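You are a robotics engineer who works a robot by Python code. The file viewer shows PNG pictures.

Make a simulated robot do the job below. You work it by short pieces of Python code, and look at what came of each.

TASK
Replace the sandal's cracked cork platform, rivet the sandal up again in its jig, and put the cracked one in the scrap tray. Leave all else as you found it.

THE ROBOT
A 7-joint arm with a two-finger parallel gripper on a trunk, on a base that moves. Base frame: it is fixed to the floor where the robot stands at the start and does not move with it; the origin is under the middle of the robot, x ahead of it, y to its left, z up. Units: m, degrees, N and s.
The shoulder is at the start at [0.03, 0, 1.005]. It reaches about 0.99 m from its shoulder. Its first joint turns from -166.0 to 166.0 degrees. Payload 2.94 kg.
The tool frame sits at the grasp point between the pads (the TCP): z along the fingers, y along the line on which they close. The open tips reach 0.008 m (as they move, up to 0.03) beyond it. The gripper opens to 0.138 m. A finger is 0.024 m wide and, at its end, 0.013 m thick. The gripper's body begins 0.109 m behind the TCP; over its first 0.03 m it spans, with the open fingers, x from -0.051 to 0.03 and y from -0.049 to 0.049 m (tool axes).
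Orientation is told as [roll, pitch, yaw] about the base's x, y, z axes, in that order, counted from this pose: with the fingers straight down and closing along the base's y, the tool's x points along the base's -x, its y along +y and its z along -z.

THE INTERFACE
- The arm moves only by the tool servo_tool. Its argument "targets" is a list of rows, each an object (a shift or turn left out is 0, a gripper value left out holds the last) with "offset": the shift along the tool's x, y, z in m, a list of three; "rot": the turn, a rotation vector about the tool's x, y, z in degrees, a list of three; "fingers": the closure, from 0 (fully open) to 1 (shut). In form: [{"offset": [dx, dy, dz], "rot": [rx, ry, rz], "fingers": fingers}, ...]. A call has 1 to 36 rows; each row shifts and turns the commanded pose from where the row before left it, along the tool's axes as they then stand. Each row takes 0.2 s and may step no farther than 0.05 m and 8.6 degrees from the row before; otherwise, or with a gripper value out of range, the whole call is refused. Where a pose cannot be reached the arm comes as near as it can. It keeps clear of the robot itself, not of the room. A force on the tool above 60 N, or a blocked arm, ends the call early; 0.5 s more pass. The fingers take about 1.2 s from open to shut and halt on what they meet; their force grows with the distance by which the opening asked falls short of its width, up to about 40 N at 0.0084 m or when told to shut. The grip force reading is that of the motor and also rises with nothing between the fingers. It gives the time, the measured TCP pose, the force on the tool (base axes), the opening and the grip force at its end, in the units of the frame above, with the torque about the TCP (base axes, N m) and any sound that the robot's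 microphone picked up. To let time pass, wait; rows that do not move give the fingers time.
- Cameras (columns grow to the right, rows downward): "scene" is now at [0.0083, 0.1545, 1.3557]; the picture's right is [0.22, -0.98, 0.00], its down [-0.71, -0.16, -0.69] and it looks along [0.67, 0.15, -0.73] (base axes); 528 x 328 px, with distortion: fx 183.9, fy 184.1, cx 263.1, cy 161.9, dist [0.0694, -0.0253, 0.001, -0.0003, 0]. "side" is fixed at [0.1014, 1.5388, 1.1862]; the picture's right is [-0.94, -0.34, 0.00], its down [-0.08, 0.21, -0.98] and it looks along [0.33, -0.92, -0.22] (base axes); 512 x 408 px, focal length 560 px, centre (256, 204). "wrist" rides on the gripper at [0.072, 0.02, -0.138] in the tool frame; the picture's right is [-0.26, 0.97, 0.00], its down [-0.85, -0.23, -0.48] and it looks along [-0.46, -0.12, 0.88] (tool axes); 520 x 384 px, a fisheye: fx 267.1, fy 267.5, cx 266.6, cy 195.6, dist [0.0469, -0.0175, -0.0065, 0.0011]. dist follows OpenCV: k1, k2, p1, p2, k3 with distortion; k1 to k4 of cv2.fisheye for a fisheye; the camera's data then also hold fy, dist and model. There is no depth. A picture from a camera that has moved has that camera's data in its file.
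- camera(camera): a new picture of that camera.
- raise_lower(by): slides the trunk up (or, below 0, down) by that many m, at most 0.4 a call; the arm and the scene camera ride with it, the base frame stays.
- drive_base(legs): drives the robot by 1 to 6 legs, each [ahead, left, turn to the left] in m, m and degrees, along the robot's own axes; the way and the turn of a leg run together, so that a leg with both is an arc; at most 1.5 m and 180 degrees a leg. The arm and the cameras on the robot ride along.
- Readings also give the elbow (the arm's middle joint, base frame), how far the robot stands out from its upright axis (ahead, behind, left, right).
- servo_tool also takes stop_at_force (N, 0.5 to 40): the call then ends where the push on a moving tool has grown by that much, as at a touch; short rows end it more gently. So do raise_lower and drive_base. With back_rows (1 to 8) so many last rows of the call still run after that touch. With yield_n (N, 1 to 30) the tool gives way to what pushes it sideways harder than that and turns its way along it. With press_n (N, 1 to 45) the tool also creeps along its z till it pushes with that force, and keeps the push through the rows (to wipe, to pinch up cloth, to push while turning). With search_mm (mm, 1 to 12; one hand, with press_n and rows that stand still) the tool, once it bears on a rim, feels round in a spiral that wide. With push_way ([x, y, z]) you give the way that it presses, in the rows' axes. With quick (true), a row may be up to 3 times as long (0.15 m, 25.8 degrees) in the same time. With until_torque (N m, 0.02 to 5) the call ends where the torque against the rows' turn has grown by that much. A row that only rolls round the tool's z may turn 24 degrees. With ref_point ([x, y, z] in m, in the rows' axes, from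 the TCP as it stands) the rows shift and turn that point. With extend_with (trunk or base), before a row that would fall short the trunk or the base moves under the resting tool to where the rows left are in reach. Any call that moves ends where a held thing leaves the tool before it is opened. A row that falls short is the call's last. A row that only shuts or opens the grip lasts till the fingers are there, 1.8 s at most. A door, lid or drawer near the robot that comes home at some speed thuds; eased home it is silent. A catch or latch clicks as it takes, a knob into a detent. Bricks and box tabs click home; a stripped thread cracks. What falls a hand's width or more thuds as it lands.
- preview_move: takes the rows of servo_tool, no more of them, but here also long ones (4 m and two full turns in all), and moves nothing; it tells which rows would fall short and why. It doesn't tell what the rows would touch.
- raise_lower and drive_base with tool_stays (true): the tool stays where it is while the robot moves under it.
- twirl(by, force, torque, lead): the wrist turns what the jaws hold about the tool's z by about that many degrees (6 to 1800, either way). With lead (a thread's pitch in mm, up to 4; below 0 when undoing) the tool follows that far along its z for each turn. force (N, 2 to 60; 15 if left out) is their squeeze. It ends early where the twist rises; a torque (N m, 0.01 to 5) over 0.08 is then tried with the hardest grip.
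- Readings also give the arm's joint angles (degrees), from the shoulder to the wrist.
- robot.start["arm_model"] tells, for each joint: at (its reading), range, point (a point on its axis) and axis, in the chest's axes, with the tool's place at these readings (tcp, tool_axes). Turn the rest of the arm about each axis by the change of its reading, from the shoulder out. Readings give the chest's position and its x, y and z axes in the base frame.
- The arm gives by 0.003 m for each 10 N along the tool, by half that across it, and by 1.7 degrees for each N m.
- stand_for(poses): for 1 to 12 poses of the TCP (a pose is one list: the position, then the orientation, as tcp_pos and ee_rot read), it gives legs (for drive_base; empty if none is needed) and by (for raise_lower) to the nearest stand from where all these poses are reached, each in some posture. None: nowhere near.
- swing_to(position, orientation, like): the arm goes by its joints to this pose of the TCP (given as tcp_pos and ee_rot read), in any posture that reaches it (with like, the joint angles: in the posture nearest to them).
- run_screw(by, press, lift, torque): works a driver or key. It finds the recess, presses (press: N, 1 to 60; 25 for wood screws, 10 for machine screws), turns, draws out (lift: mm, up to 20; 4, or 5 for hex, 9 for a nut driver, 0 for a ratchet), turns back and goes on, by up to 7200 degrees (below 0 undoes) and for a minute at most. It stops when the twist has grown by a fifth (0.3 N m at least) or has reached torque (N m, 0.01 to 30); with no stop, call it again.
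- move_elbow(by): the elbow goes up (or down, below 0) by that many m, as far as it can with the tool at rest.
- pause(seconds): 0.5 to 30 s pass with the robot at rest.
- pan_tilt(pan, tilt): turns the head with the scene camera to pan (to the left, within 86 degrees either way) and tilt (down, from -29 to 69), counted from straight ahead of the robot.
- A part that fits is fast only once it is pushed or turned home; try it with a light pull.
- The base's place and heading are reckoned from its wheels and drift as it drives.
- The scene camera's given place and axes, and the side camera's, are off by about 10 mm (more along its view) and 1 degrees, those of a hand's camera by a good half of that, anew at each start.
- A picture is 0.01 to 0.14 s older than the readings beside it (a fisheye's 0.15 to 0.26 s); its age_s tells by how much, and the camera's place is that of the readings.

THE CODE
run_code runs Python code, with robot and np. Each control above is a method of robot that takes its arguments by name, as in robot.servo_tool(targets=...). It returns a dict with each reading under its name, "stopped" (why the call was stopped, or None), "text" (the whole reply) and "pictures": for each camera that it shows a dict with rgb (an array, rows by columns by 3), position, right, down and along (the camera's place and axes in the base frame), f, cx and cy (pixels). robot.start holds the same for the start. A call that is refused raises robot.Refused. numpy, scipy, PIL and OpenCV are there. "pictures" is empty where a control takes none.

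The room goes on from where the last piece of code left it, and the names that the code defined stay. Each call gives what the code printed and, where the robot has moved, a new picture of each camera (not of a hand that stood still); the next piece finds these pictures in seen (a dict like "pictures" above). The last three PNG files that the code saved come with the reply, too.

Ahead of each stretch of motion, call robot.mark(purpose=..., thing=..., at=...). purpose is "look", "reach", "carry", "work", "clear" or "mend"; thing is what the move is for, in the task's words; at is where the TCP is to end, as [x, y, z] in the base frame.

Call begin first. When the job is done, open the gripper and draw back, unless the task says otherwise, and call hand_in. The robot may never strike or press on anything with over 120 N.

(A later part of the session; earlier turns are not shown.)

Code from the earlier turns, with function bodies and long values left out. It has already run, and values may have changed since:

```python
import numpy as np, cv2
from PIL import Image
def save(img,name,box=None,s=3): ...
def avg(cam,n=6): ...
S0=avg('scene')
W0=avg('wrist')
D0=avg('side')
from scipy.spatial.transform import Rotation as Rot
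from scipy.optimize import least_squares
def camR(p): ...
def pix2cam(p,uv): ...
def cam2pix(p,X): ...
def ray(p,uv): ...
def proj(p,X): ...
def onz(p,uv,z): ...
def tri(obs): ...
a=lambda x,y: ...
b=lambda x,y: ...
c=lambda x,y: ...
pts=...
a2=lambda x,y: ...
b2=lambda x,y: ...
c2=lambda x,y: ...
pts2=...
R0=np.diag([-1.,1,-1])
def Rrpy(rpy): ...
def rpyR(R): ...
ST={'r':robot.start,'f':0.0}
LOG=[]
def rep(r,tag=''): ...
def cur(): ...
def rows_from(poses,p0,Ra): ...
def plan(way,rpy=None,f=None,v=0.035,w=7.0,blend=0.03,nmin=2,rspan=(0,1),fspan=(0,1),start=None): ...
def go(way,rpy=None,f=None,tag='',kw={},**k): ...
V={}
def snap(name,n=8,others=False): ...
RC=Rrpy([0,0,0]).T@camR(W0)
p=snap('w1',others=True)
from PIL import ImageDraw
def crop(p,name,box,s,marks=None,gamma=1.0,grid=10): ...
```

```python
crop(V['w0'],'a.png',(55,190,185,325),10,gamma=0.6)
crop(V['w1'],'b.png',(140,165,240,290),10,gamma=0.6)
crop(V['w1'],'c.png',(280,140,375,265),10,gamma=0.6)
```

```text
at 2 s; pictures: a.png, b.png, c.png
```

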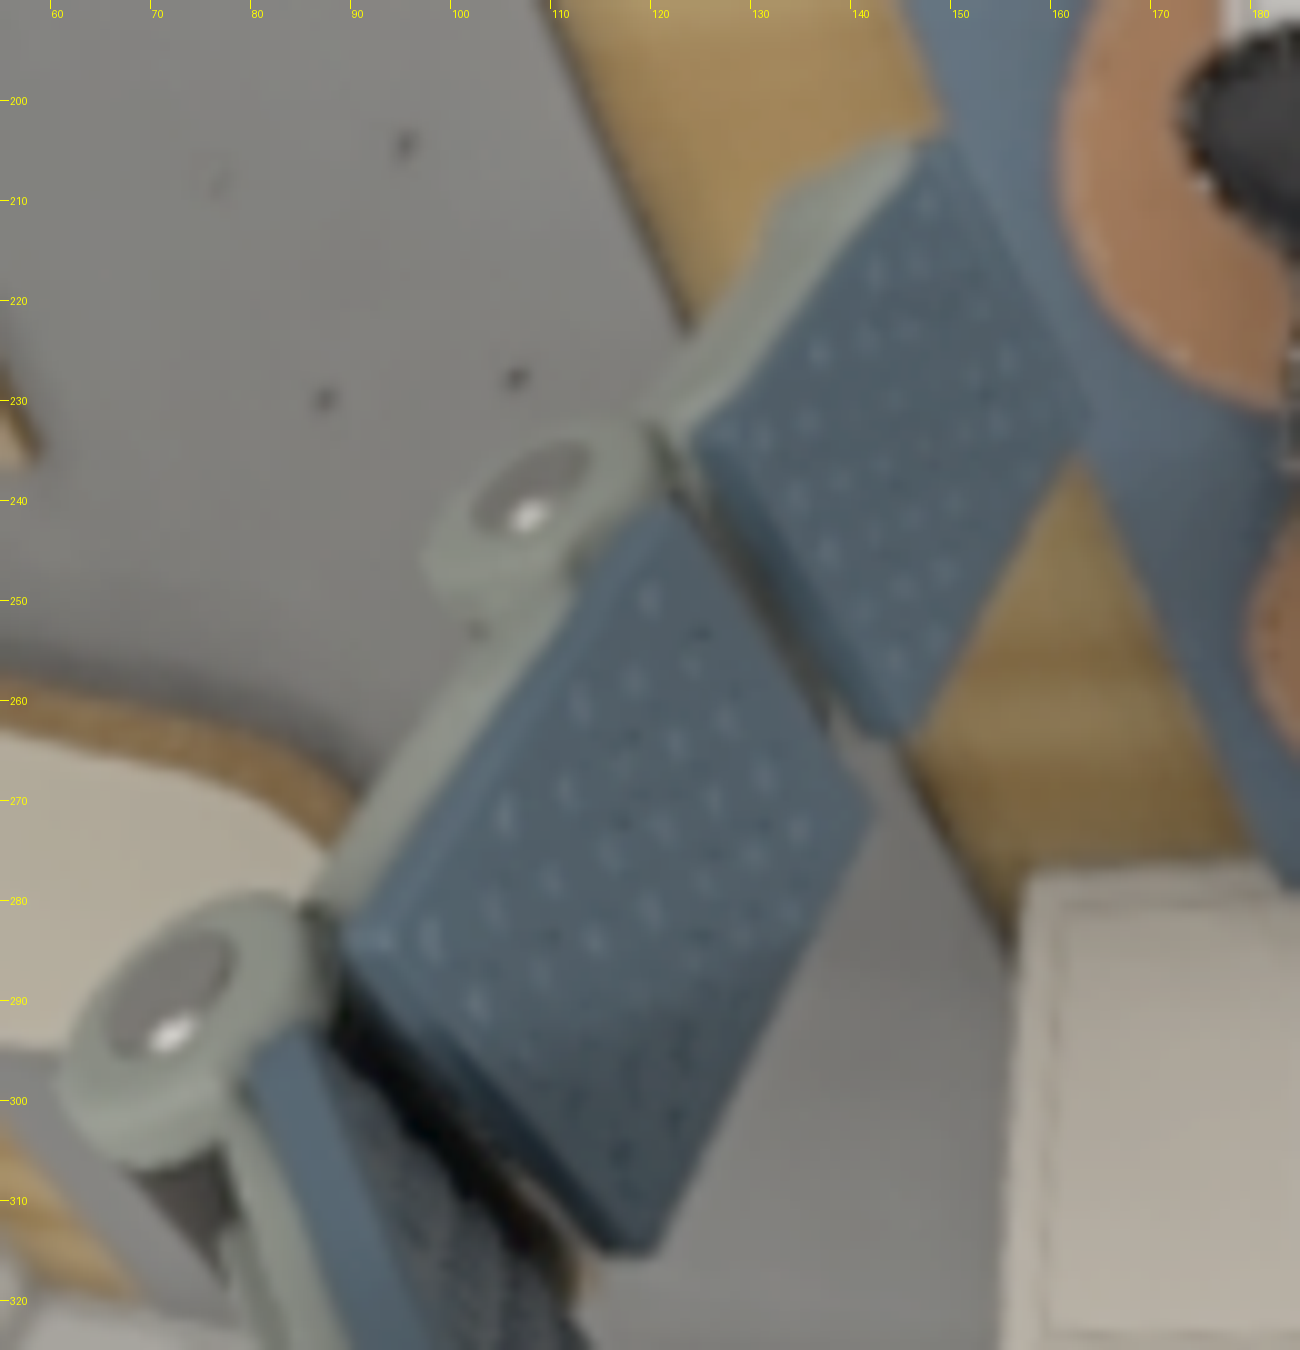

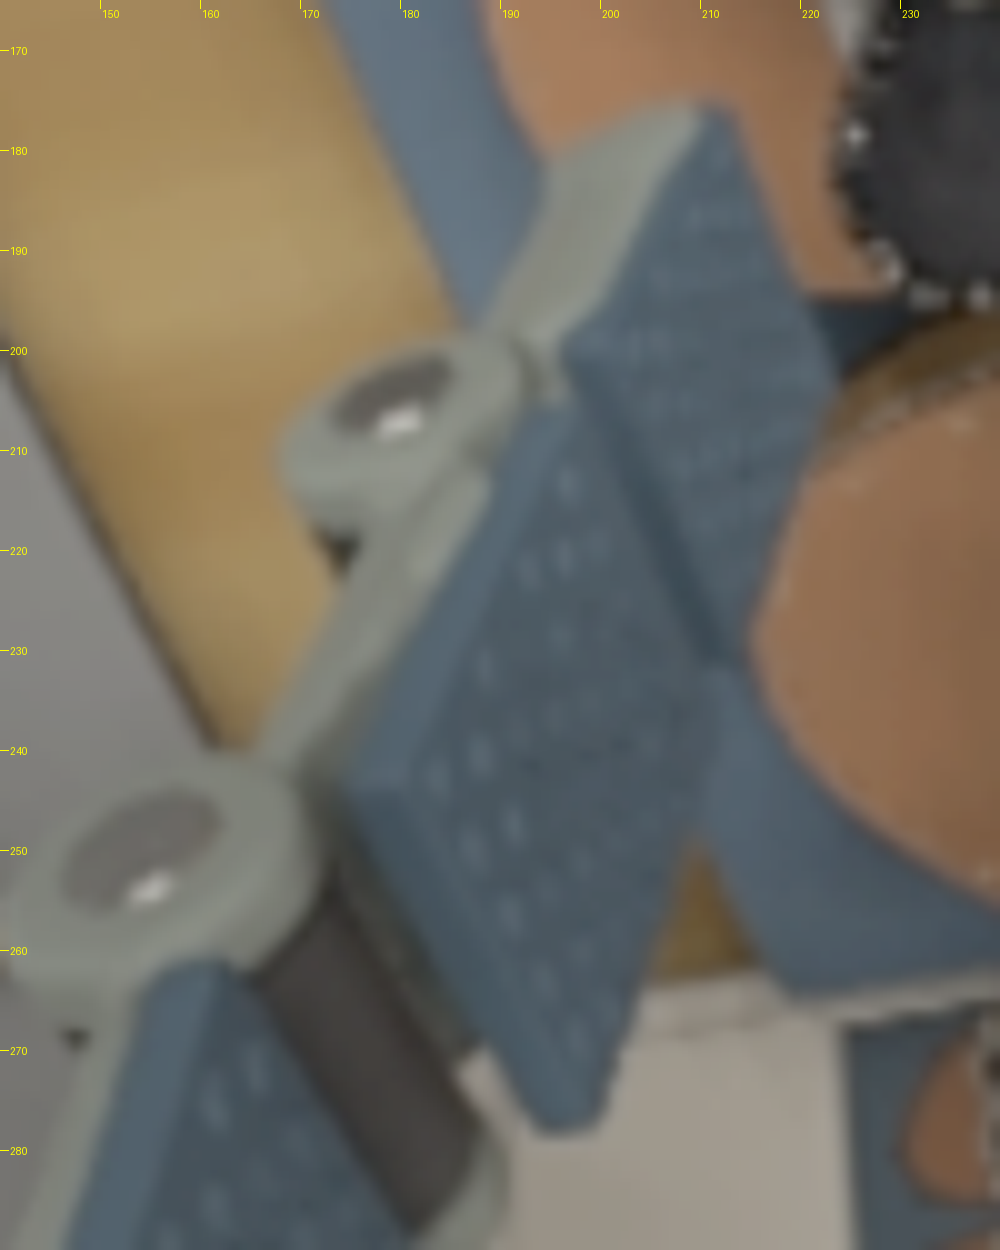

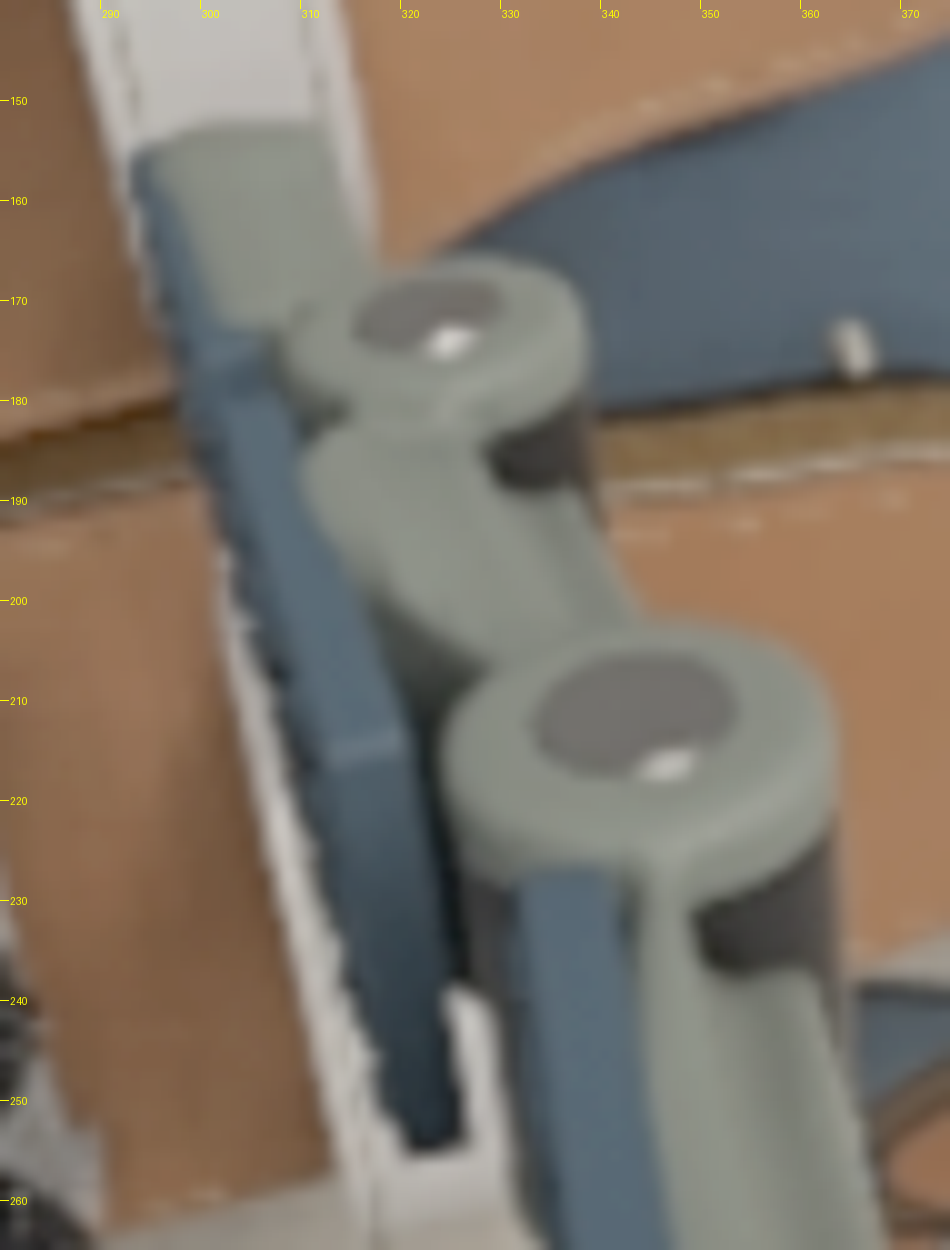

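```python
TN=np.array([0.0733,0.0208,-0.1397])
def toolpose(p):
    U,_,Vt=np.linalg.svd(camR(p)@RC.T); R=U@Vt; return p['position']-R@TN,R
CAL={'w':np.zeros(6),'S':np.zeros(6),'D':np.zeros(6)}
def setpose(p,pos,R):
    q=dict(p); q['position']=pos;q['right']=R[:,0];q['down']=R[:,1];q['along']=R[:,2]; return q
def fixw(p,c=None):
    c=CAL['w'] if c is None else c; t,R=toolpose(p)
    return setpose(p,t+R@(TN+c[:3]),R@RC@Rot.from_rotvec(c[3:]).as_matrix())
def fixo(p,c): return setpose(p,p['position']+c[:3],camR(p)@Rot.from_rotvec(c[3:]).as_matrix())
def toolcam(c=None):
    c=CAL['w'] if c is None else c
    return setpose(W0,TN+c[:3],RC@Rot.from_rotvec(c[3:]).as_matrix())
OBS={}
def add(view,**d):
    for k,uv in d.items(): OBS.setdefault(k,{})[view]=np.array(uv,float)
for D_ in (pts,pts2):
    for k,v in D_.items():
        if k.startswith('bat'): continue
        for p,uv in v: add('S' if p is S0 else 'D' if p is D0 else 'w0',**{k:uv})
e=lambda x,y:(140+x/6,45+y/6); g=lambda x,y:(x/7,130+y/7)
add('w1',R1=e(879,281),R2=e(522,365),B2=e(719,974),bowc=e(582,696),bowB=e(779,1285),pinA=e(1261,190),pinC=e(357,456),pinD=e(1350,772),jigNR=e(75,423),jigNL=e(1558,43),jigFL=e(1615,1068),
    h1=g(722,347),h2=g(830,549),h3=g(567,405),h4=g(673,595),ph1=g(378,954),ph2=g(266,964),ph3=g(556,1178),ph4=g(446,1189),matNL=g(778,60))
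add('w0',bowB=b(608,1150)); add('S',ph3=a2(856,375))
d9=lambda x,y:(230+x/9,120+y/9)
add('D',R3=d9(556,739),R4=d9(624,698))
# finger features: (opening, kind, side, uv)
FO=[(0.1378,'pin1',1,(414.1,170.9)),(0.1378,'pin2',1,(463.9,216.0)),(0.1378,'pin1',-1,(108.1,238.7)),(0.1378,'pin2',-1,(72.0,289.3)),
(0.0549,'pin1',1,(322.6,171.3)),(0.0549,'pin2',1,(343.4,211.3)),(0.0549,'pin1',-1,(179.2,204.5)),(0.0549,'pin2',-1,(154.1,250.0)),
(0.1378,'tipN',1,(364.5,152.2)),(0.1378,'tipF',1,(367.8,187.7)),(0.1378,'tipN',-1,(150.0,203.0)),(0.1378,'tipF',-1,(164.6,231.5)),
(0.0549,'tipN',1,(293.1,155.3)),(0.0549,'tipN',-1,(213.0,175.3)),(0.0549,'tipF',-1,(224.2,203.0))]
PT={}
def BA(verbose=True,extra=None):
    names=[k for k in OBS if len(OBS[k])>=2]; ws=sorted({f[0] for f in FO})
    def cams(x):
        C={'S':fixo(S0,x[6:12]),'D':fixo(D0,x[12:18])}
        for v in {v for k in names for v in OBS[k]}-{'S','D'}: C[v]=fixw(V[v],x[:6])
        return C
    x0=np.r_[CAL['w'],CAL['S'],CAL['D']]; C=cams(x0)
    X0=[PT[k] if k in PT else tri([(C[v],uv) for v,uv in OBS[k].items()])[0] for k in names]
    x0=np.r_[x0,[0.012,0.0,0.016,0.010,-0.027,0.017,0.011,-0.062],np.full(len(ws),0.015),np.ravel(X0)]; n0=26+len(ws)
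    def res(x,lab=None):
        C=cams(x); r=[]; L=[]
        r+=list(x[:3]/0.005)+list(x[3:6]/0.009)
        for o in (6,12): r+=list(x[o:o+3]/0.01)+list(x[o+3:o+6]/0.017)
        hw,dy,x1,y1,z1,x2,y2,z2=x[18:26]; tc=toolcam(x[:6]); r+=[(hw-0.012)/0.001,dy/0.0007]
        if 0.1378 in ws: r.append((x[26+ws.index(0.1378)]-0.008)/0.001)
        for w,kind,s,uv in FO:
            zt=x[26+ws.index(w)]
            X={'tipN':(hw,s*(w/2+dy),zt),'tipF':(-hw,s*(w/2+dy),zt),'pin1':(x1,s*(w/2+y1),zt+z1),'pin2':(x2,s*(w/2+y2),zt+z2)}[kind]
            q=proj(tc,np.array(X))[0]-uv; r+=list(q/(0.3 if kind[0]=='p' else 0.5)); L.append(((w,kind,s),q))
        P={k:x[n0+3*i:n0+3*i+3] for i,k in enumerate(names)}
        for k in names:
            for v,uv in OBS[k].items():
                q=proj(C[v],P[k])[0]-uv; r+=list(q/(0.8 if k.startswith(('jig','mat','pin')) else 0.3)); L.append(((k,v),q))
        for grp in LEVEL:
            z=np.array([P[k][2] for k in grp if k in P]); r+=list((z-z.mean())/0.0002)
        if extra: r+=list(extra(P))
        return L if lab else np.array(r)
    s=least_squares(res,x0,x_scale=0.001,loss='soft_l1',f_scale=2); x=s.x
    CAL['w'],CAL['S'],CAL['D']=x[:6],x[6:12],x[12:18]
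    sd=np.sqrt(np.diag(np.linalg.inv(s.jac.T@s.jac)))
    for i,k in enumerate(names): PT[k]=x[n0+3*i:n0+3*i+3]
    if verbose:
        for k in CAL: print(k,CAL[k][:3]*1000,np.degrees(CAL[k][3:]))
        print('sd w',sd[:3]*1000,np.degrees(sd[3:6])); print('finger',x[18:26],dict(zip(ws,x[26:n0].round(4))))
        for i,k in enumerate(names): print(k,PT[k],(sd[n0+3*i:n0+3*i+3]*1000).round(1))
        print('big',[(k,q.round(1)) for k,q in res(x,True) if np.abs(q).max()>0.7]); print('cost',s.cost,len(s.fun)-len(x))
LEVEL=[['R1','R2','R3','R4','B1','B2'],['h1','h2','h3','h4','matNL'],['ph1','ph2','ph3','ph4'],['jigNR','jigNL','jigFL'],['bowc','bowB']]
BA()
```

```text
w [-0.948   6.2501  3.4881] [ 0.3615 -0.0903 -0.7027]
S [-10.8657  -9.0544   9.8034] [ 0.1074 -0.2818 -0.7389]
D [ 4.2808  4.09   -6.5479] [0.2759 0.3754 0.0396]
sd w [0.5682 0.2602 1.2218] [0.1711 0.0919 0.0501]
finger [ 0.0117  0.0005  0.013   0.0137 -0.0373  0.0123  0.0149 -0.077 ] {0.0549: np.float64(0.0295), 0.1378: np.float64(0.0079)}
R1 [0.4111 0.1759 0.87  ] [0.6 0.3 1.6]
R2 [0.4028 0.1164 0.87  ] [0.6 0.4 1.6]
B1 [0.5301 0.1643 0.87  ] [1.  0.6 1.6]
B2 [0.5221 0.1044 0.87  ] [0.8 0.5 1.6]
bowc [0.4485 0.1124 0.9096] [0.7 0.5 2. ]
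pinA [0.4216 0.25   0.8362] [1.  0.8 2.3]
pinB [0.4659 0.2854 0.837 ] [1.5 1.2 2.5]
pinC [0.4089 0.0736 0.8388] [1.2 1.6 4.1]
pinD [0.543  0.2384 0.8361] [1.5 0.9 2.4]
pinE [0.5854 0.273  0.8363] [2.  1.3 2.5]
jigNR [0.3796 0.0208 0.831 ] [1.  1.2 1.9]
jigNL [0.4094 0.3188 0.831 ] [1.  1.1 1.9]
jigFL [0.6481 0.2931 0.831 ] [1.7 1.2 1.9]
h1 [ 0.4235 -0.0953  0.8329] [0.7 1.5 2.1]
h2 [ 0.4722 -0.0999  0.8329] [0.8 1.5 2.1]
h3 [ 0.4189 -0.1437  0.8329] [0.7 1.8 2.1]
h4 [ 0.4671 -0.1482  0.8329] [0.8 1.8 2.1]
ph1 [ 0.5145 -0.305   0.8592] [1.3 3.6 2.6]
ph2 [ 0.5063 -0.3624  0.8592] [1.2 4.  2.6]
ph4 [ 0.595  -0.3705  0.8592] [1.8 4.2 2.7]
matNL [ 0.3789 -0.0484  0.8329] [1.  1.6 2.1]
bowB [0.5677 0.0997 0.9096] [1.3 0.6 2. ]
ph3 [ 0.5984 -0.312   0.8592] [1.8 3.7 2.7]
big [((0.0549, 'tipF', -1), array([-0.3,  0.7])), (('jigNL', 'w0'), array([0.4, 1.1])), (('jigNL', 'w1'), array([-0.4, -0.7])), (('jigFL', 'w0'), array([-0.9,  0.1])), (('matNL', 'S'), array([-1.2, -1.1])), (('matNL', 'D'), array([ 0.2, -2.9]))]
cost 32.81794546990254 120
at 2 s; pictures: none, as the robot has not moved
```

```python
YAW=-5.7
def JF():
    a=np.radians(YAW); return np.array([[np.cos(a),-np.sin(a),0],[np.sin(a),np.cos(a),0],[0,0,1]])
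O=np.array([0.411,0.176,0.0])
def J(u,v,z): return O+JF()@np.array([u,v,z])
def toJ(X): return (np.asarray(X)-O)@JF()
def ortho(p,z,ur,vr,res=0.0002,name=None,gamma=0.7,marks=None,grid=0.01,raw=False):
    """picture: right = -v, up = +u (as the robot sees it)"""
    us=np.arange(ur[1],ur[0],-res)-res/2; vs=np.arange(vr[1],vr[0],-res)-res/2
    Vv,Uu=np.meshgrid(vs,us); X=O+np.c_[Uu.ravel(),Vv.ravel(),np.full(Uu.size,z)]@JF().T
    uv=proj(p,X)-0.5
    img=cv2.remap(p['rgb'],uv[:,0].reshape(Uu.shape).astype(np.float32),uv[:,1].reshape(Uu.shape).astype(np.float32),cv2.INTER_CUBIC)
    if raw: return img,us,vs
    im=Image.fromarray((255*(img/255.)**gamma).astype(np.uint8)); d=ImageDraw.Draw(im,'RGBA')
    if grid:
        for u in np.arange(np.ceil(ur[0]/grid)*grid,ur[1],grid): y=(ur[1]-u)/res; d.line([(0,y),(im.width,y)],fill=(255,255,0,50)); d.text((2,y-11),'%d'%round(u*1000),fill=(255,255,0))
        for v in np.arange(np.ceil(vr[0]/grid)*grid,vr[1],grid): x=(vr[1]-v)/res; d.line([(x,0),(x,im.height)],fill=(255,255,0,50)); d.text((x+2,2),'%d'%round(v*1000),fill=(255,255,0))
    if marks is not None:
        for m in marks: x=(vr[1]-m[1])/res;y=(ur[1]-m[0])/res; d.ellipse([x-2,y-2,x+2,y+2],fill=(0,255,0))
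    if name: im.save(name)
    return im
for k in PT: print(k,toJ(PT[k]))
ortho(fixw(V['w1']),0.907,(-0.02,0.14),(-0.11,0.03),0.00013,'a.png')
ortho(fixw(V['w1']),0.860,(-0.04,0.15),(-0.14,0.14),0.0002,'b.png')
Dc=fixo(V['w1']['D'],CAL['D'])
# side view rectified on the vertical plane through the strap
def vplane(p,v,ur,zr,res=0.00012,name=None,gamma=0.7):
    us=np.arange(ur[1],ur[0],-res)-res/2; zs=np.arange(zr[1],zr[0],-res)-res/2
    Uu,Zz=np.meshgrid(us,zs); X=O+np.c_[Uu.ravel(),np.full(Uu.size,v),Zz.ravel()]@JF().T; uv=proj(p,X)-0.5
    img=cv2.remap(p['rgb'],uv[:,0].reshape(Uu.shape).astype(np.float32),uv[:,1].reshape(Uu.shape).astype(np.float32),cv2.INTER_CUBIC)
    im=Image.fromarray((255*(img/255.)**gamma).astype(np.uint8)); d=ImageDraw.Draw(im,'RGBA'); grid=0.01
    for u in np.arange(np.ceil(ur[0]/grid)*grid,ur[1],grid): x=(ur[1]-u)/res; d.line([(x,0),(x,im.height)],fill=(255,255,0,50)); d.text((x+2,2),'%d'%round(u*1000),fill=(255,255,0))
    for z in np.arange(np.ceil(zr[0]/grid)*grid,zr[1],grid): y=(zr[1]-z)/res; d.line([(0,y),(im.width,y)],fill=(255,255,0,50)); d.text((2,y-11),'%d'%round(z*1000),fill=(255,255,0))
    if name: im.save(name)
    return im
vplane(Dc,0.0,(-0.04,0.15),(0.81,0.94),name='c.png')
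```

```text
R1 [ 0.0001 -0.0001  0.87  ]
R2 [-0.0022 -0.0601  0.87  ]
B1 [0.1197 0.0001 0.87  ]
B2 [ 0.1177 -0.0602  0.87  ]
bowc [ 0.0436 -0.0596  0.9096]
pinA [0.0032 0.0747 0.8362]
pinB [0.0438 0.1143 0.837 ]
pinC [ 0.0081 -0.1021  0.8388]
pinD [0.1252 0.0752 0.8361]
pinE [0.1639 0.1139 0.8363]
jigNR [-0.0158 -0.1576  0.831 ]
jigNL [-0.0158  0.1419  0.831 ]
jigFL [0.2243 0.1401 0.831 ]
h1 [ 0.0394 -0.2687  0.8329]
h2 [ 0.0883 -0.2685  0.8329]
h3 [ 0.0396 -0.3173  0.8329]
h4 [ 0.088  -0.317   0.8329]
ph1 [ 0.1508 -0.4684  0.8592]
ph2 [ 0.1483 -0.5263  0.8592]
ph4 [ 0.2374 -0.5255  0.8592]
matNL [-0.0097 -0.2265  0.8329]
bowB [ 0.1635 -0.0604  0.9096]
ph3 [ 0.2349 -0.467   0.8592]
at 2 s; pictures: a.png, b.png, c.png
```

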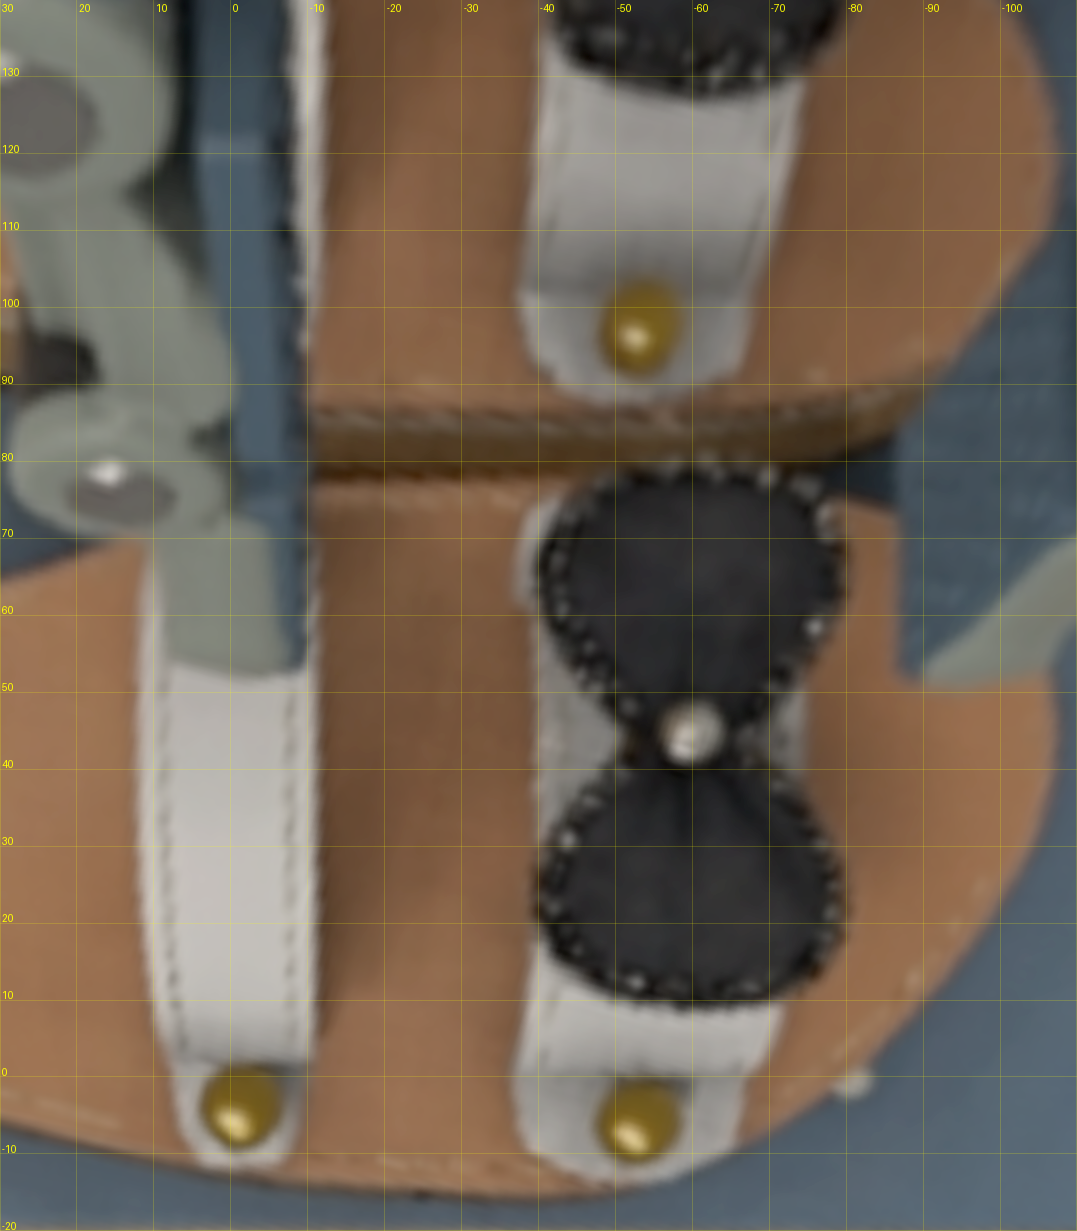

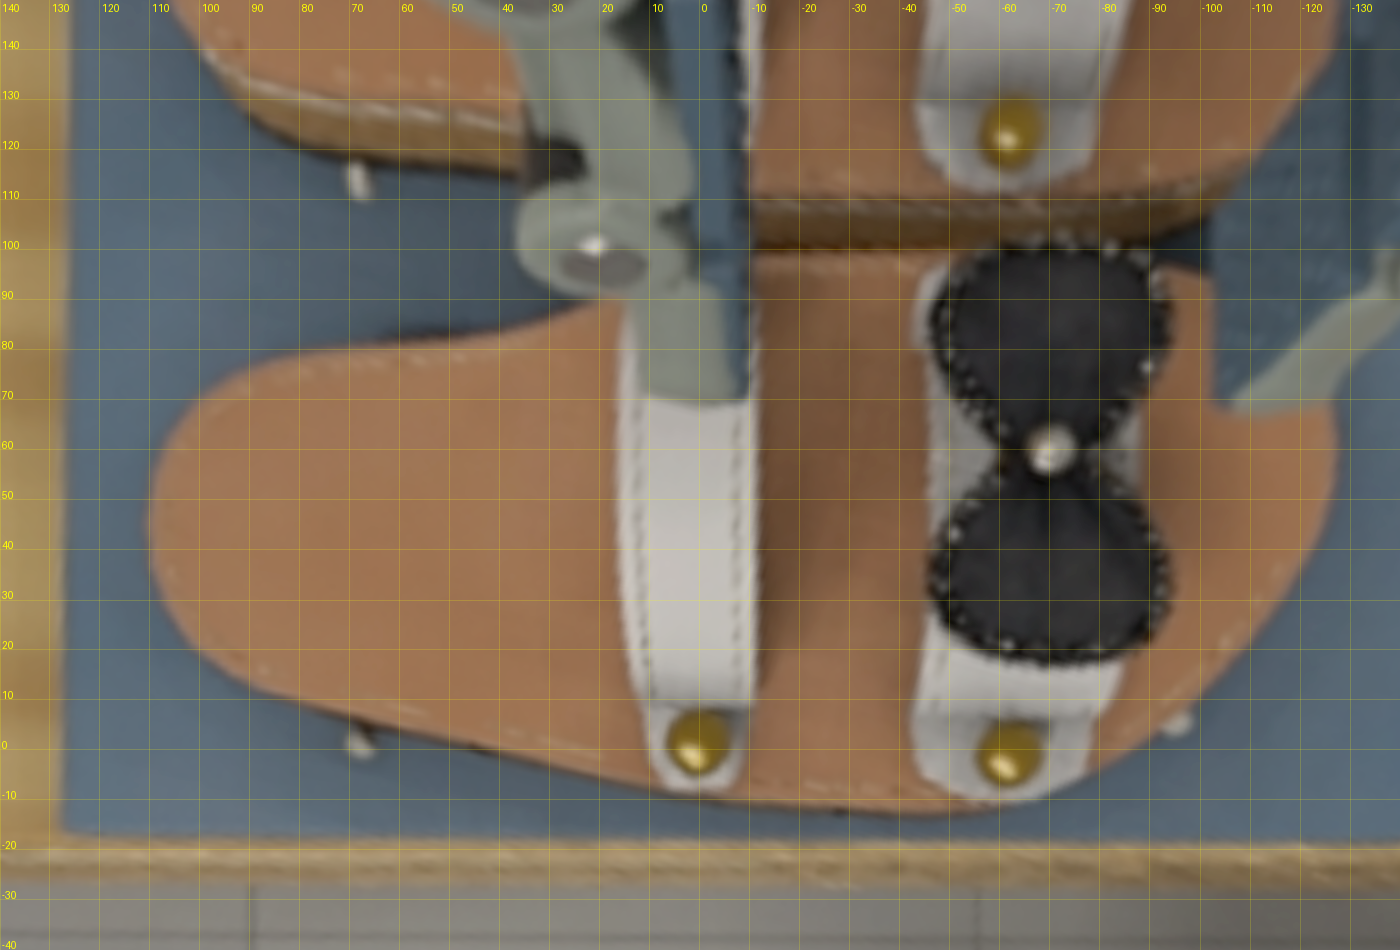

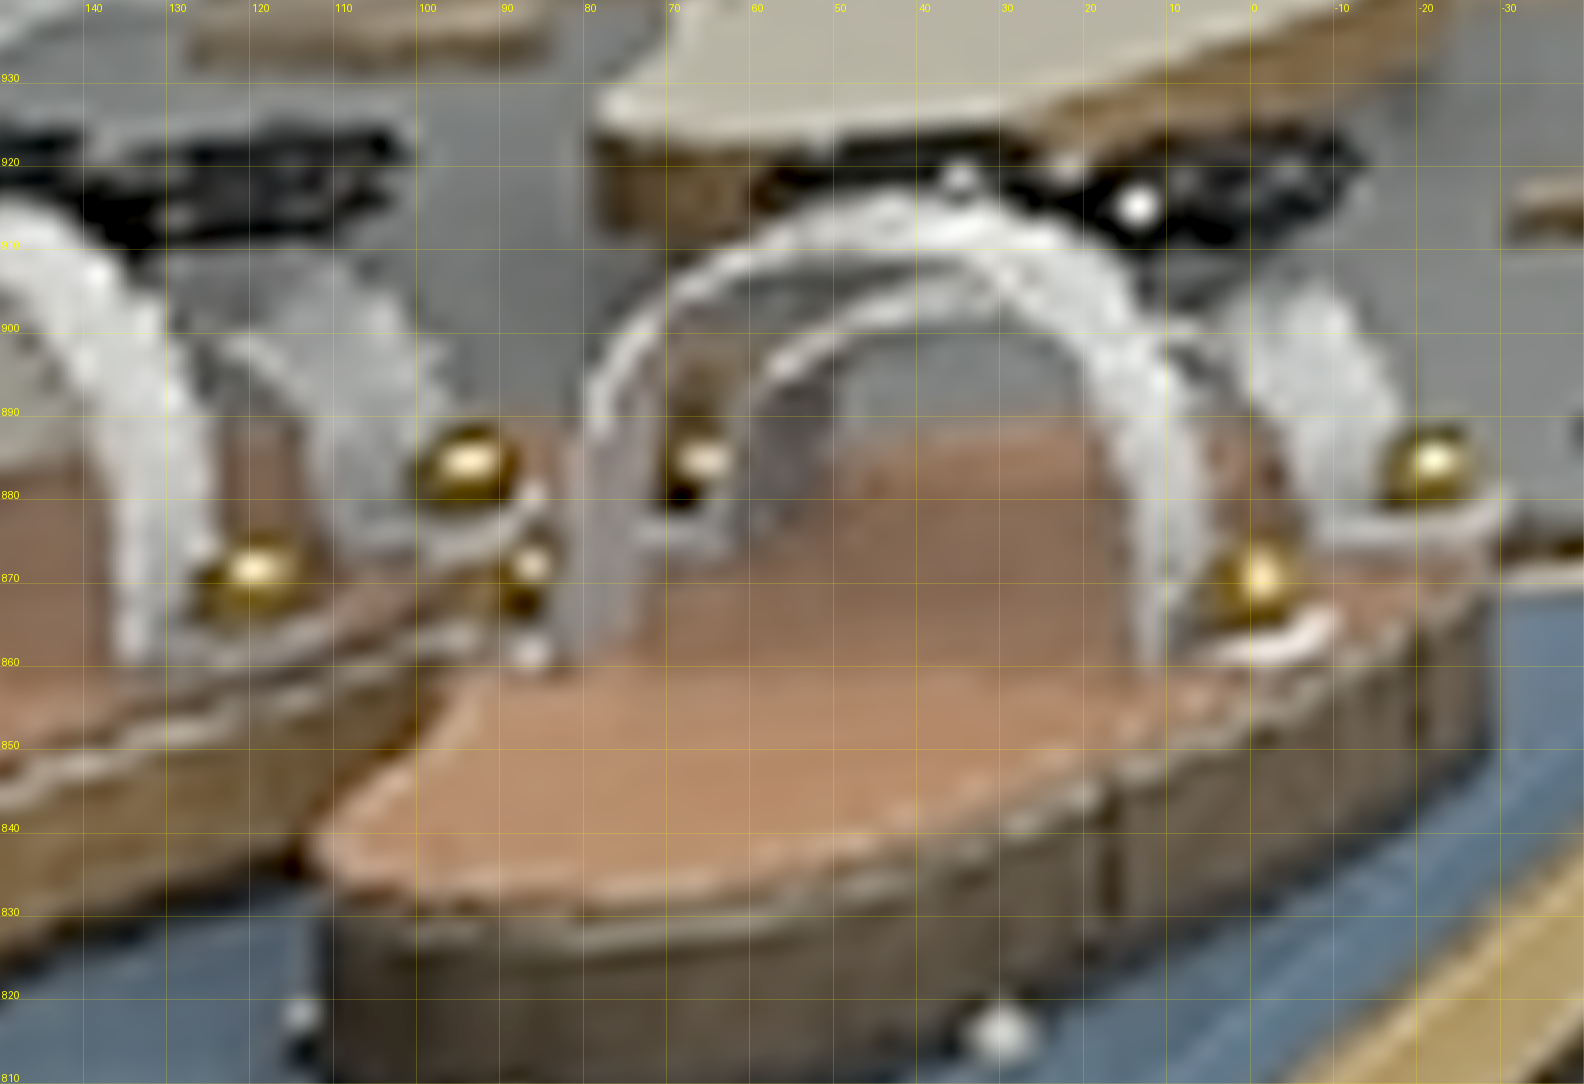

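```python
fw=lambda w:1-w/0.138
robot.mark(purpose='reach',thing='rivet (narrow strap, near side)',at=list(J(-0.006,0,0.895)))
go([J(-0.006,0,0.965),J(-0.006,0,0.922)],[0,0,YAW],fw(0.024),'preR1',v=0.025)
p=snap('w2',others=True)
print(toJ(toolpose(p)[0]),toJ(cur()[0]))
q=fixw(p)
crop(p,'a.png',(140,100,380,300),6,marks=proj(q,np.array([PT['R1'],PT['R2'],PT['bowc'],PT['B1'],PT['B2']])),gamma=0.7)
crop(p['D'],'b.png',(270,150,370,235),12,gamma=0.8)
```

```text
preR1 t 3.6 tcp [0.4033, 0.1764, 0.923] rot [-0.5, 0.0, -5.9] F [0.3, 0.2, 0.6] M [-0.02, 0.0, 0.0] w 0.0237 gf 0.1 stop None ["joints allow a turn about the tool's z of: [140.0, -210.0]"] chest [0.0008, -0.0004, 1.0057]
w2 cam in tool [ 0.0718  0.0214 -0.1388] rot [-0.45    0.0992 -5.9056]
[-0.0065  0.0004  0.9219] [-0.0077 -0.0004  0.923 ]
at 4 s; pictures: scene, wrist, side, a.png, b.png
```

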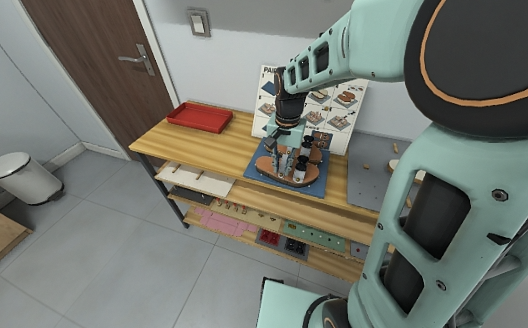

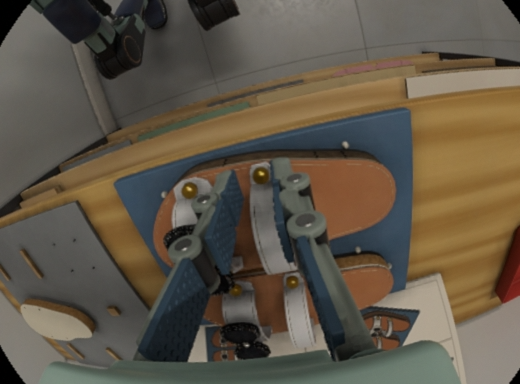

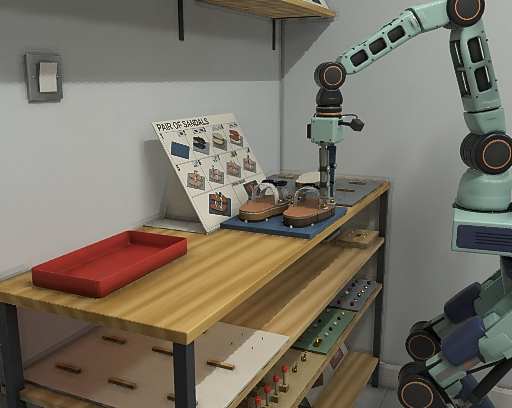

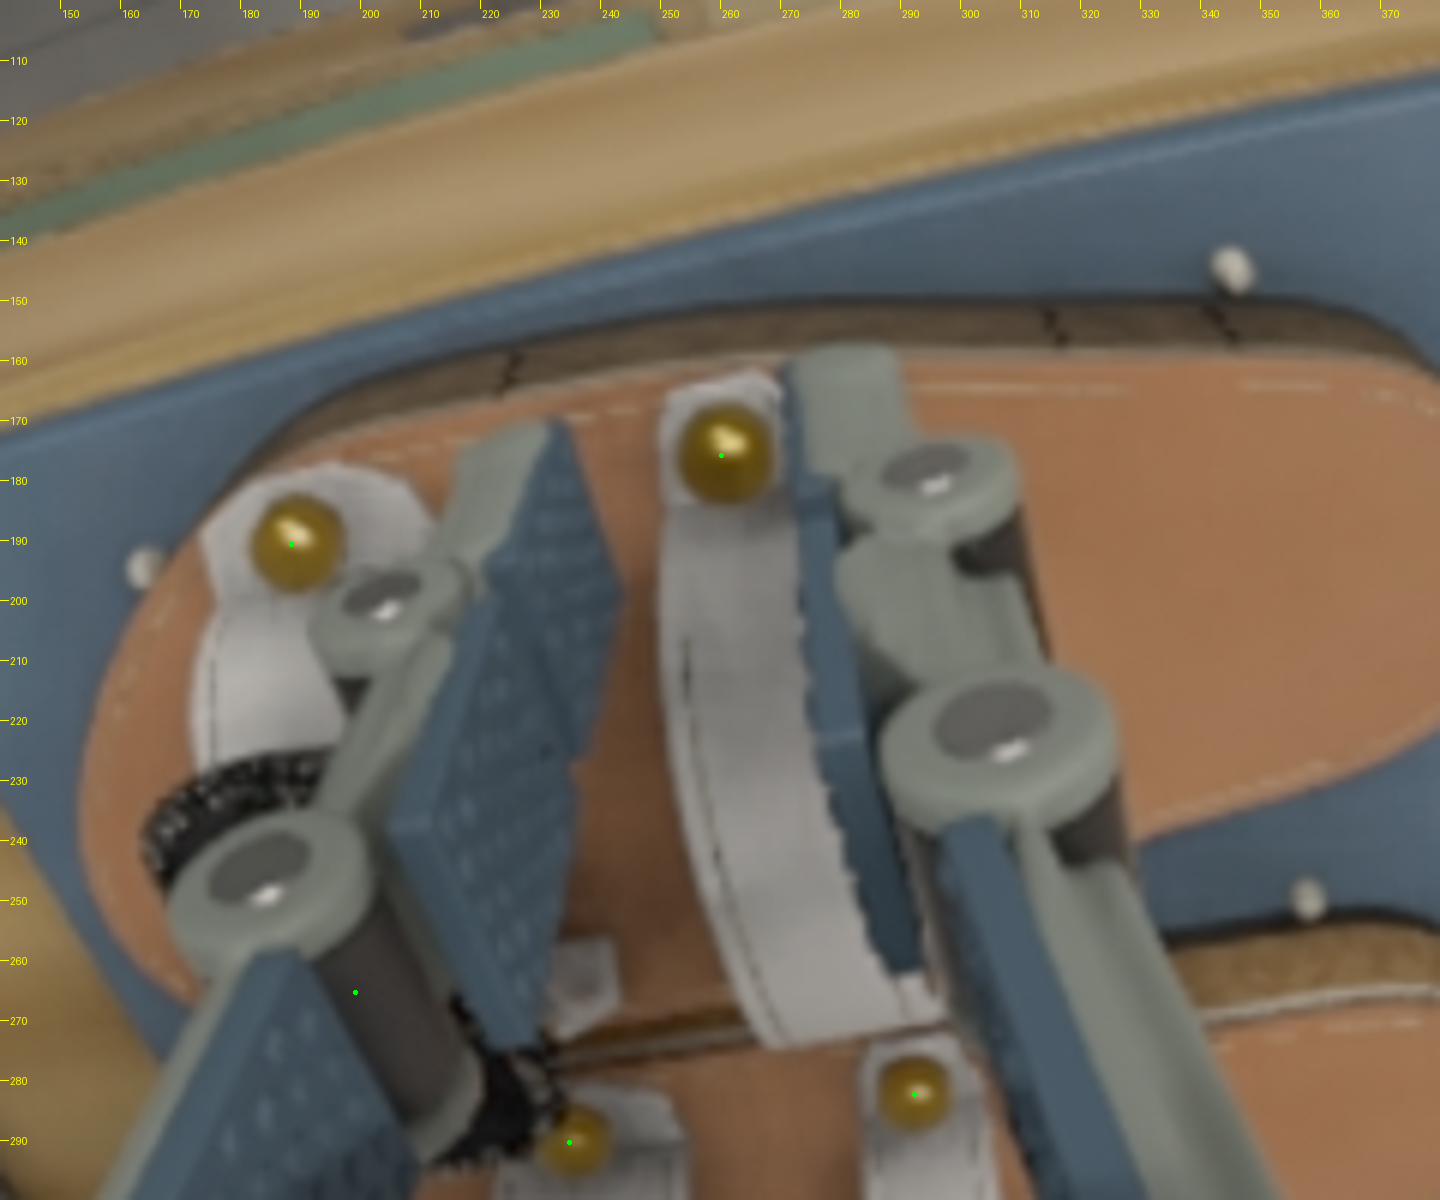

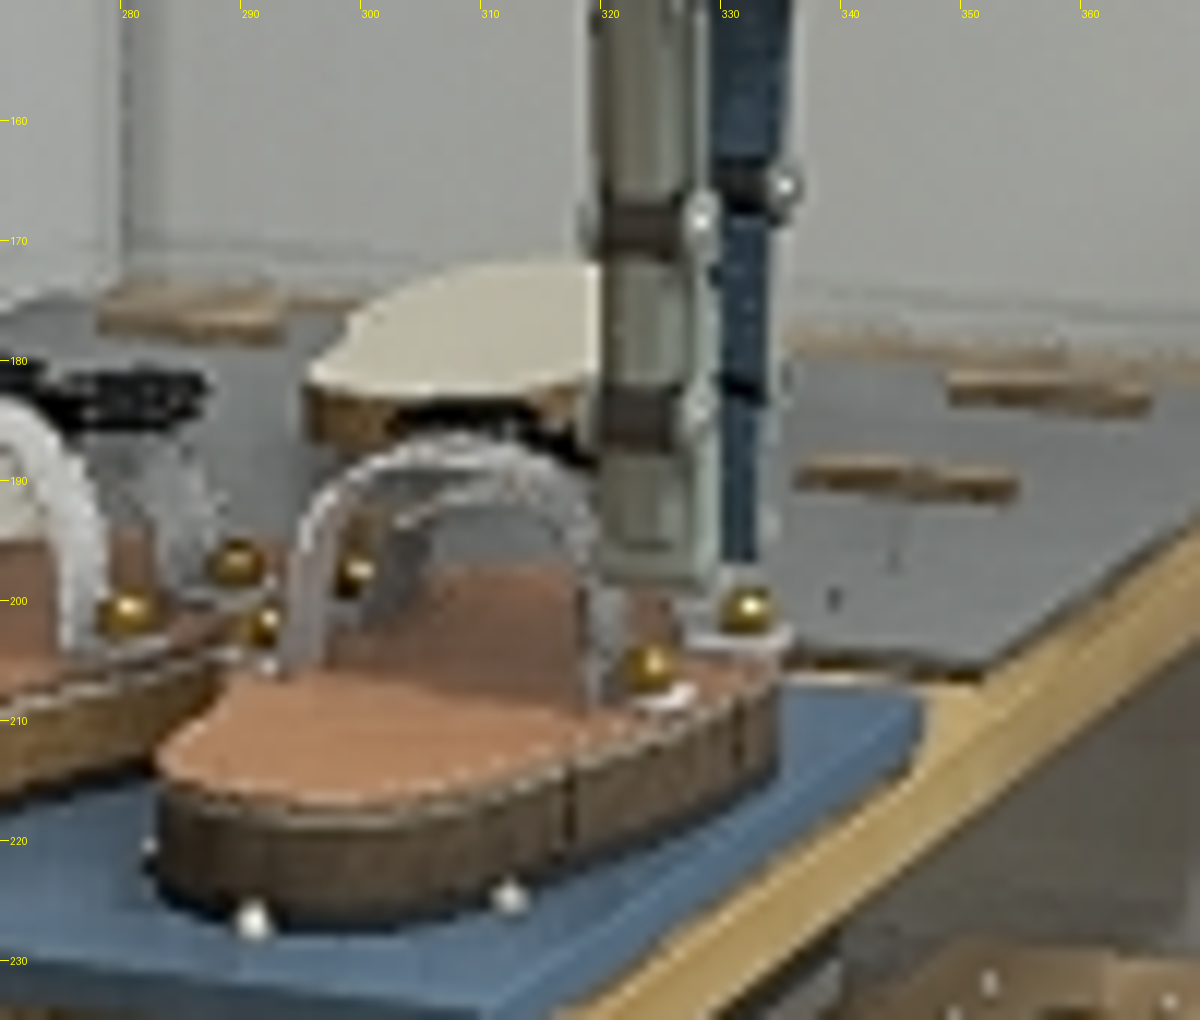

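```python
from scipy import ndimage as ndi
def samp(img,uv):
    uv=np.atleast_2d(uv)
    if img.ndim==2: return ndi.map_coordinates(img,[uv[:,1]-.5,uv[:,0]-.5],order=3,mode='nearest')
    return np.stack([samp(img[...,k].astype(float),uv) for k in range(3)],-1)
def ball(p,uv,rpx,arcs=None,verbose=False):
    """centre and angular radius of a brass ball from the edge in the blue channel"""
    B=p['rgb'][...,2].astype(float); c=np.array(uv,float)
    for it in range(3):
        E=[]
        for a in np.radians(np.arange(0,360,6)):
            if arcs and not any(lo<=np.degrees(a)<=hi for lo,hi in arcs): continue
            rr=np.arange(rpx-2.5,rpx+2.5,0.1); d=np.array([np.cos(a),np.sin(a)]); s=samp(B,c+rr[:,None]*d); gq=np.gradient(s); i=gq.argmax()
            if 0<i<len(rr)-1 and gq[i]>0.5: E.append(c+rr[i]*d)
        Dn=pix2cam(p,np.array(E))
        f=lambda x:(np.arccos(Dn@pix2cam(p,x[:2])[0])*p['f']-x[2])
        s=least_squares(f,[*c,rpx],loss='cauchy',f_scale=0.2); c=s.x[:2]; rpx=s.x[2]
    if verbose: print('ball',c,rpx,len(E),np.median(np.abs(s.fun)))
    return c,rpx
def blob(p,uv,r=3.0,sign=-1):
    G=p['rgb'].astype(float).mean(2); c=np.array(uv,float)
    for it in range(2):
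        x0,y0=int(c[0]),int(c[1]); n=int(r+2); ys,xs=np.mgrid[y0-n:y0+n+1,x0-n:x0+n+1]; m=np.hypot(xs+.5-c[0],ys+.5-c[1])<=r+1.5
        xs,ys=xs[m],ys[m]; z=G[ys,xs]; X=xs+.5;Y=ys+.5
        f=lambda q:q[0]+q[1]*(X-c[0])+q[2]*(Y-c[1])+q[3]*np.exp(-((X-q[4])**2+(Y-q[5])**2)/(2*q[6]**2))-z
        s=least_squares(f,[np.median(z),0,0,sign*20,c[0],c[1],1.2]); c=s.x[4:6]
    return c,s.x[3],s.x[6]
for v in ('w0','w1','w2'):
    q=fixw(V[v])
    for k in ('R1','R2','B1','B2'):
        if (v,k)==('w1','B1'): continue
        uv=proj(q,PT[k])[0]; dist=np.linalg.norm(PT[k]-q['position']); c,r=ball(q,uv,0.006/dist*267)
        print(v,k,c,c-uv,'diam',2*np.sin(r/267.1)*dist); add(v,**{k:c})
    for k in ('h1','h2','h3','h4','ph1','ph2','ph3','ph4'):
        if v=='w0' and k=='ph3': continue
        uv=proj(q,PT[k])[0]; c,amp,sg=blob(q,uv); print(v,k,c-uv,round(amp,1),round(sg,2))
        if amp<-8 and np.linalg.norm(c-uv)<2.5: add(v,**{k:c})
h=lambda x,y:(140+x/6,100+y/6)
add('w2',pinA=h(1231,266),pinC=h(145,568),pinD=h(1308,897))
FO+=[(0.0237,'pin1',1,h(926,467)),(0.0237,'pin2',1,h(993,722)),(0.0237,'pin1',-1,h(382,592)),(0.0237,'pin2',-1,h(259,869)),(0.0237,'tipN',1,h(779,362)),(0.0237,'tipN',-1,h(566,419)),(0.0237,'tipF',-1,h(625,592))]
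del OBS['matNL']['D']
BA()
for k in PT: print(k,toJ(PT[k]))
```

```text
w0 R1 [234.9378 166.698 ] [0.2097 0.1307] diam 0.012908863122107102
w0 R2 [190.2994 172.0984] [0.1266 0.1081] diam 0.013287223836649901
w0 B1 [251.9952 241.4423] [0.1097 0.4487] diam 0.012754126696325674
w0 B2 [213.2758 244.5246] [0.5195 0.3768] diam 0.012940385300247199
w0 h1 [ 0.205  -0.0688] -24.9 1.04
w0 h2 [0.2389 0.2628] -31.7 0.9
w0 h3 [0.3719 0.7877] -7.7 1.13
w0 h4 [-0.1266  0.3819] -25.7 0.96
w0 ph1 [ 23.9079 -63.6312] 0.1 0.48
Traceback (most recent call last):
  File "code11", line 37, in <module>
    uv=proj(q,PT[k])[0]; c,amp,sg=blob(q,uv); print(v,k,c-uv,round(amp,1),round(sg,2))
                                  ~~~~^^^^^^
  File "code11", line 25, in blob
    xs,ys=xs[m],ys[m]; z=G[ys,xs]; X=xs+.5;Y=ys+.5
                         ~^^^^^^^
IndexError: index 392 is out of bounds for axis 0 with size 384
at 4 s; pictures: none, as the robot has not moved
```

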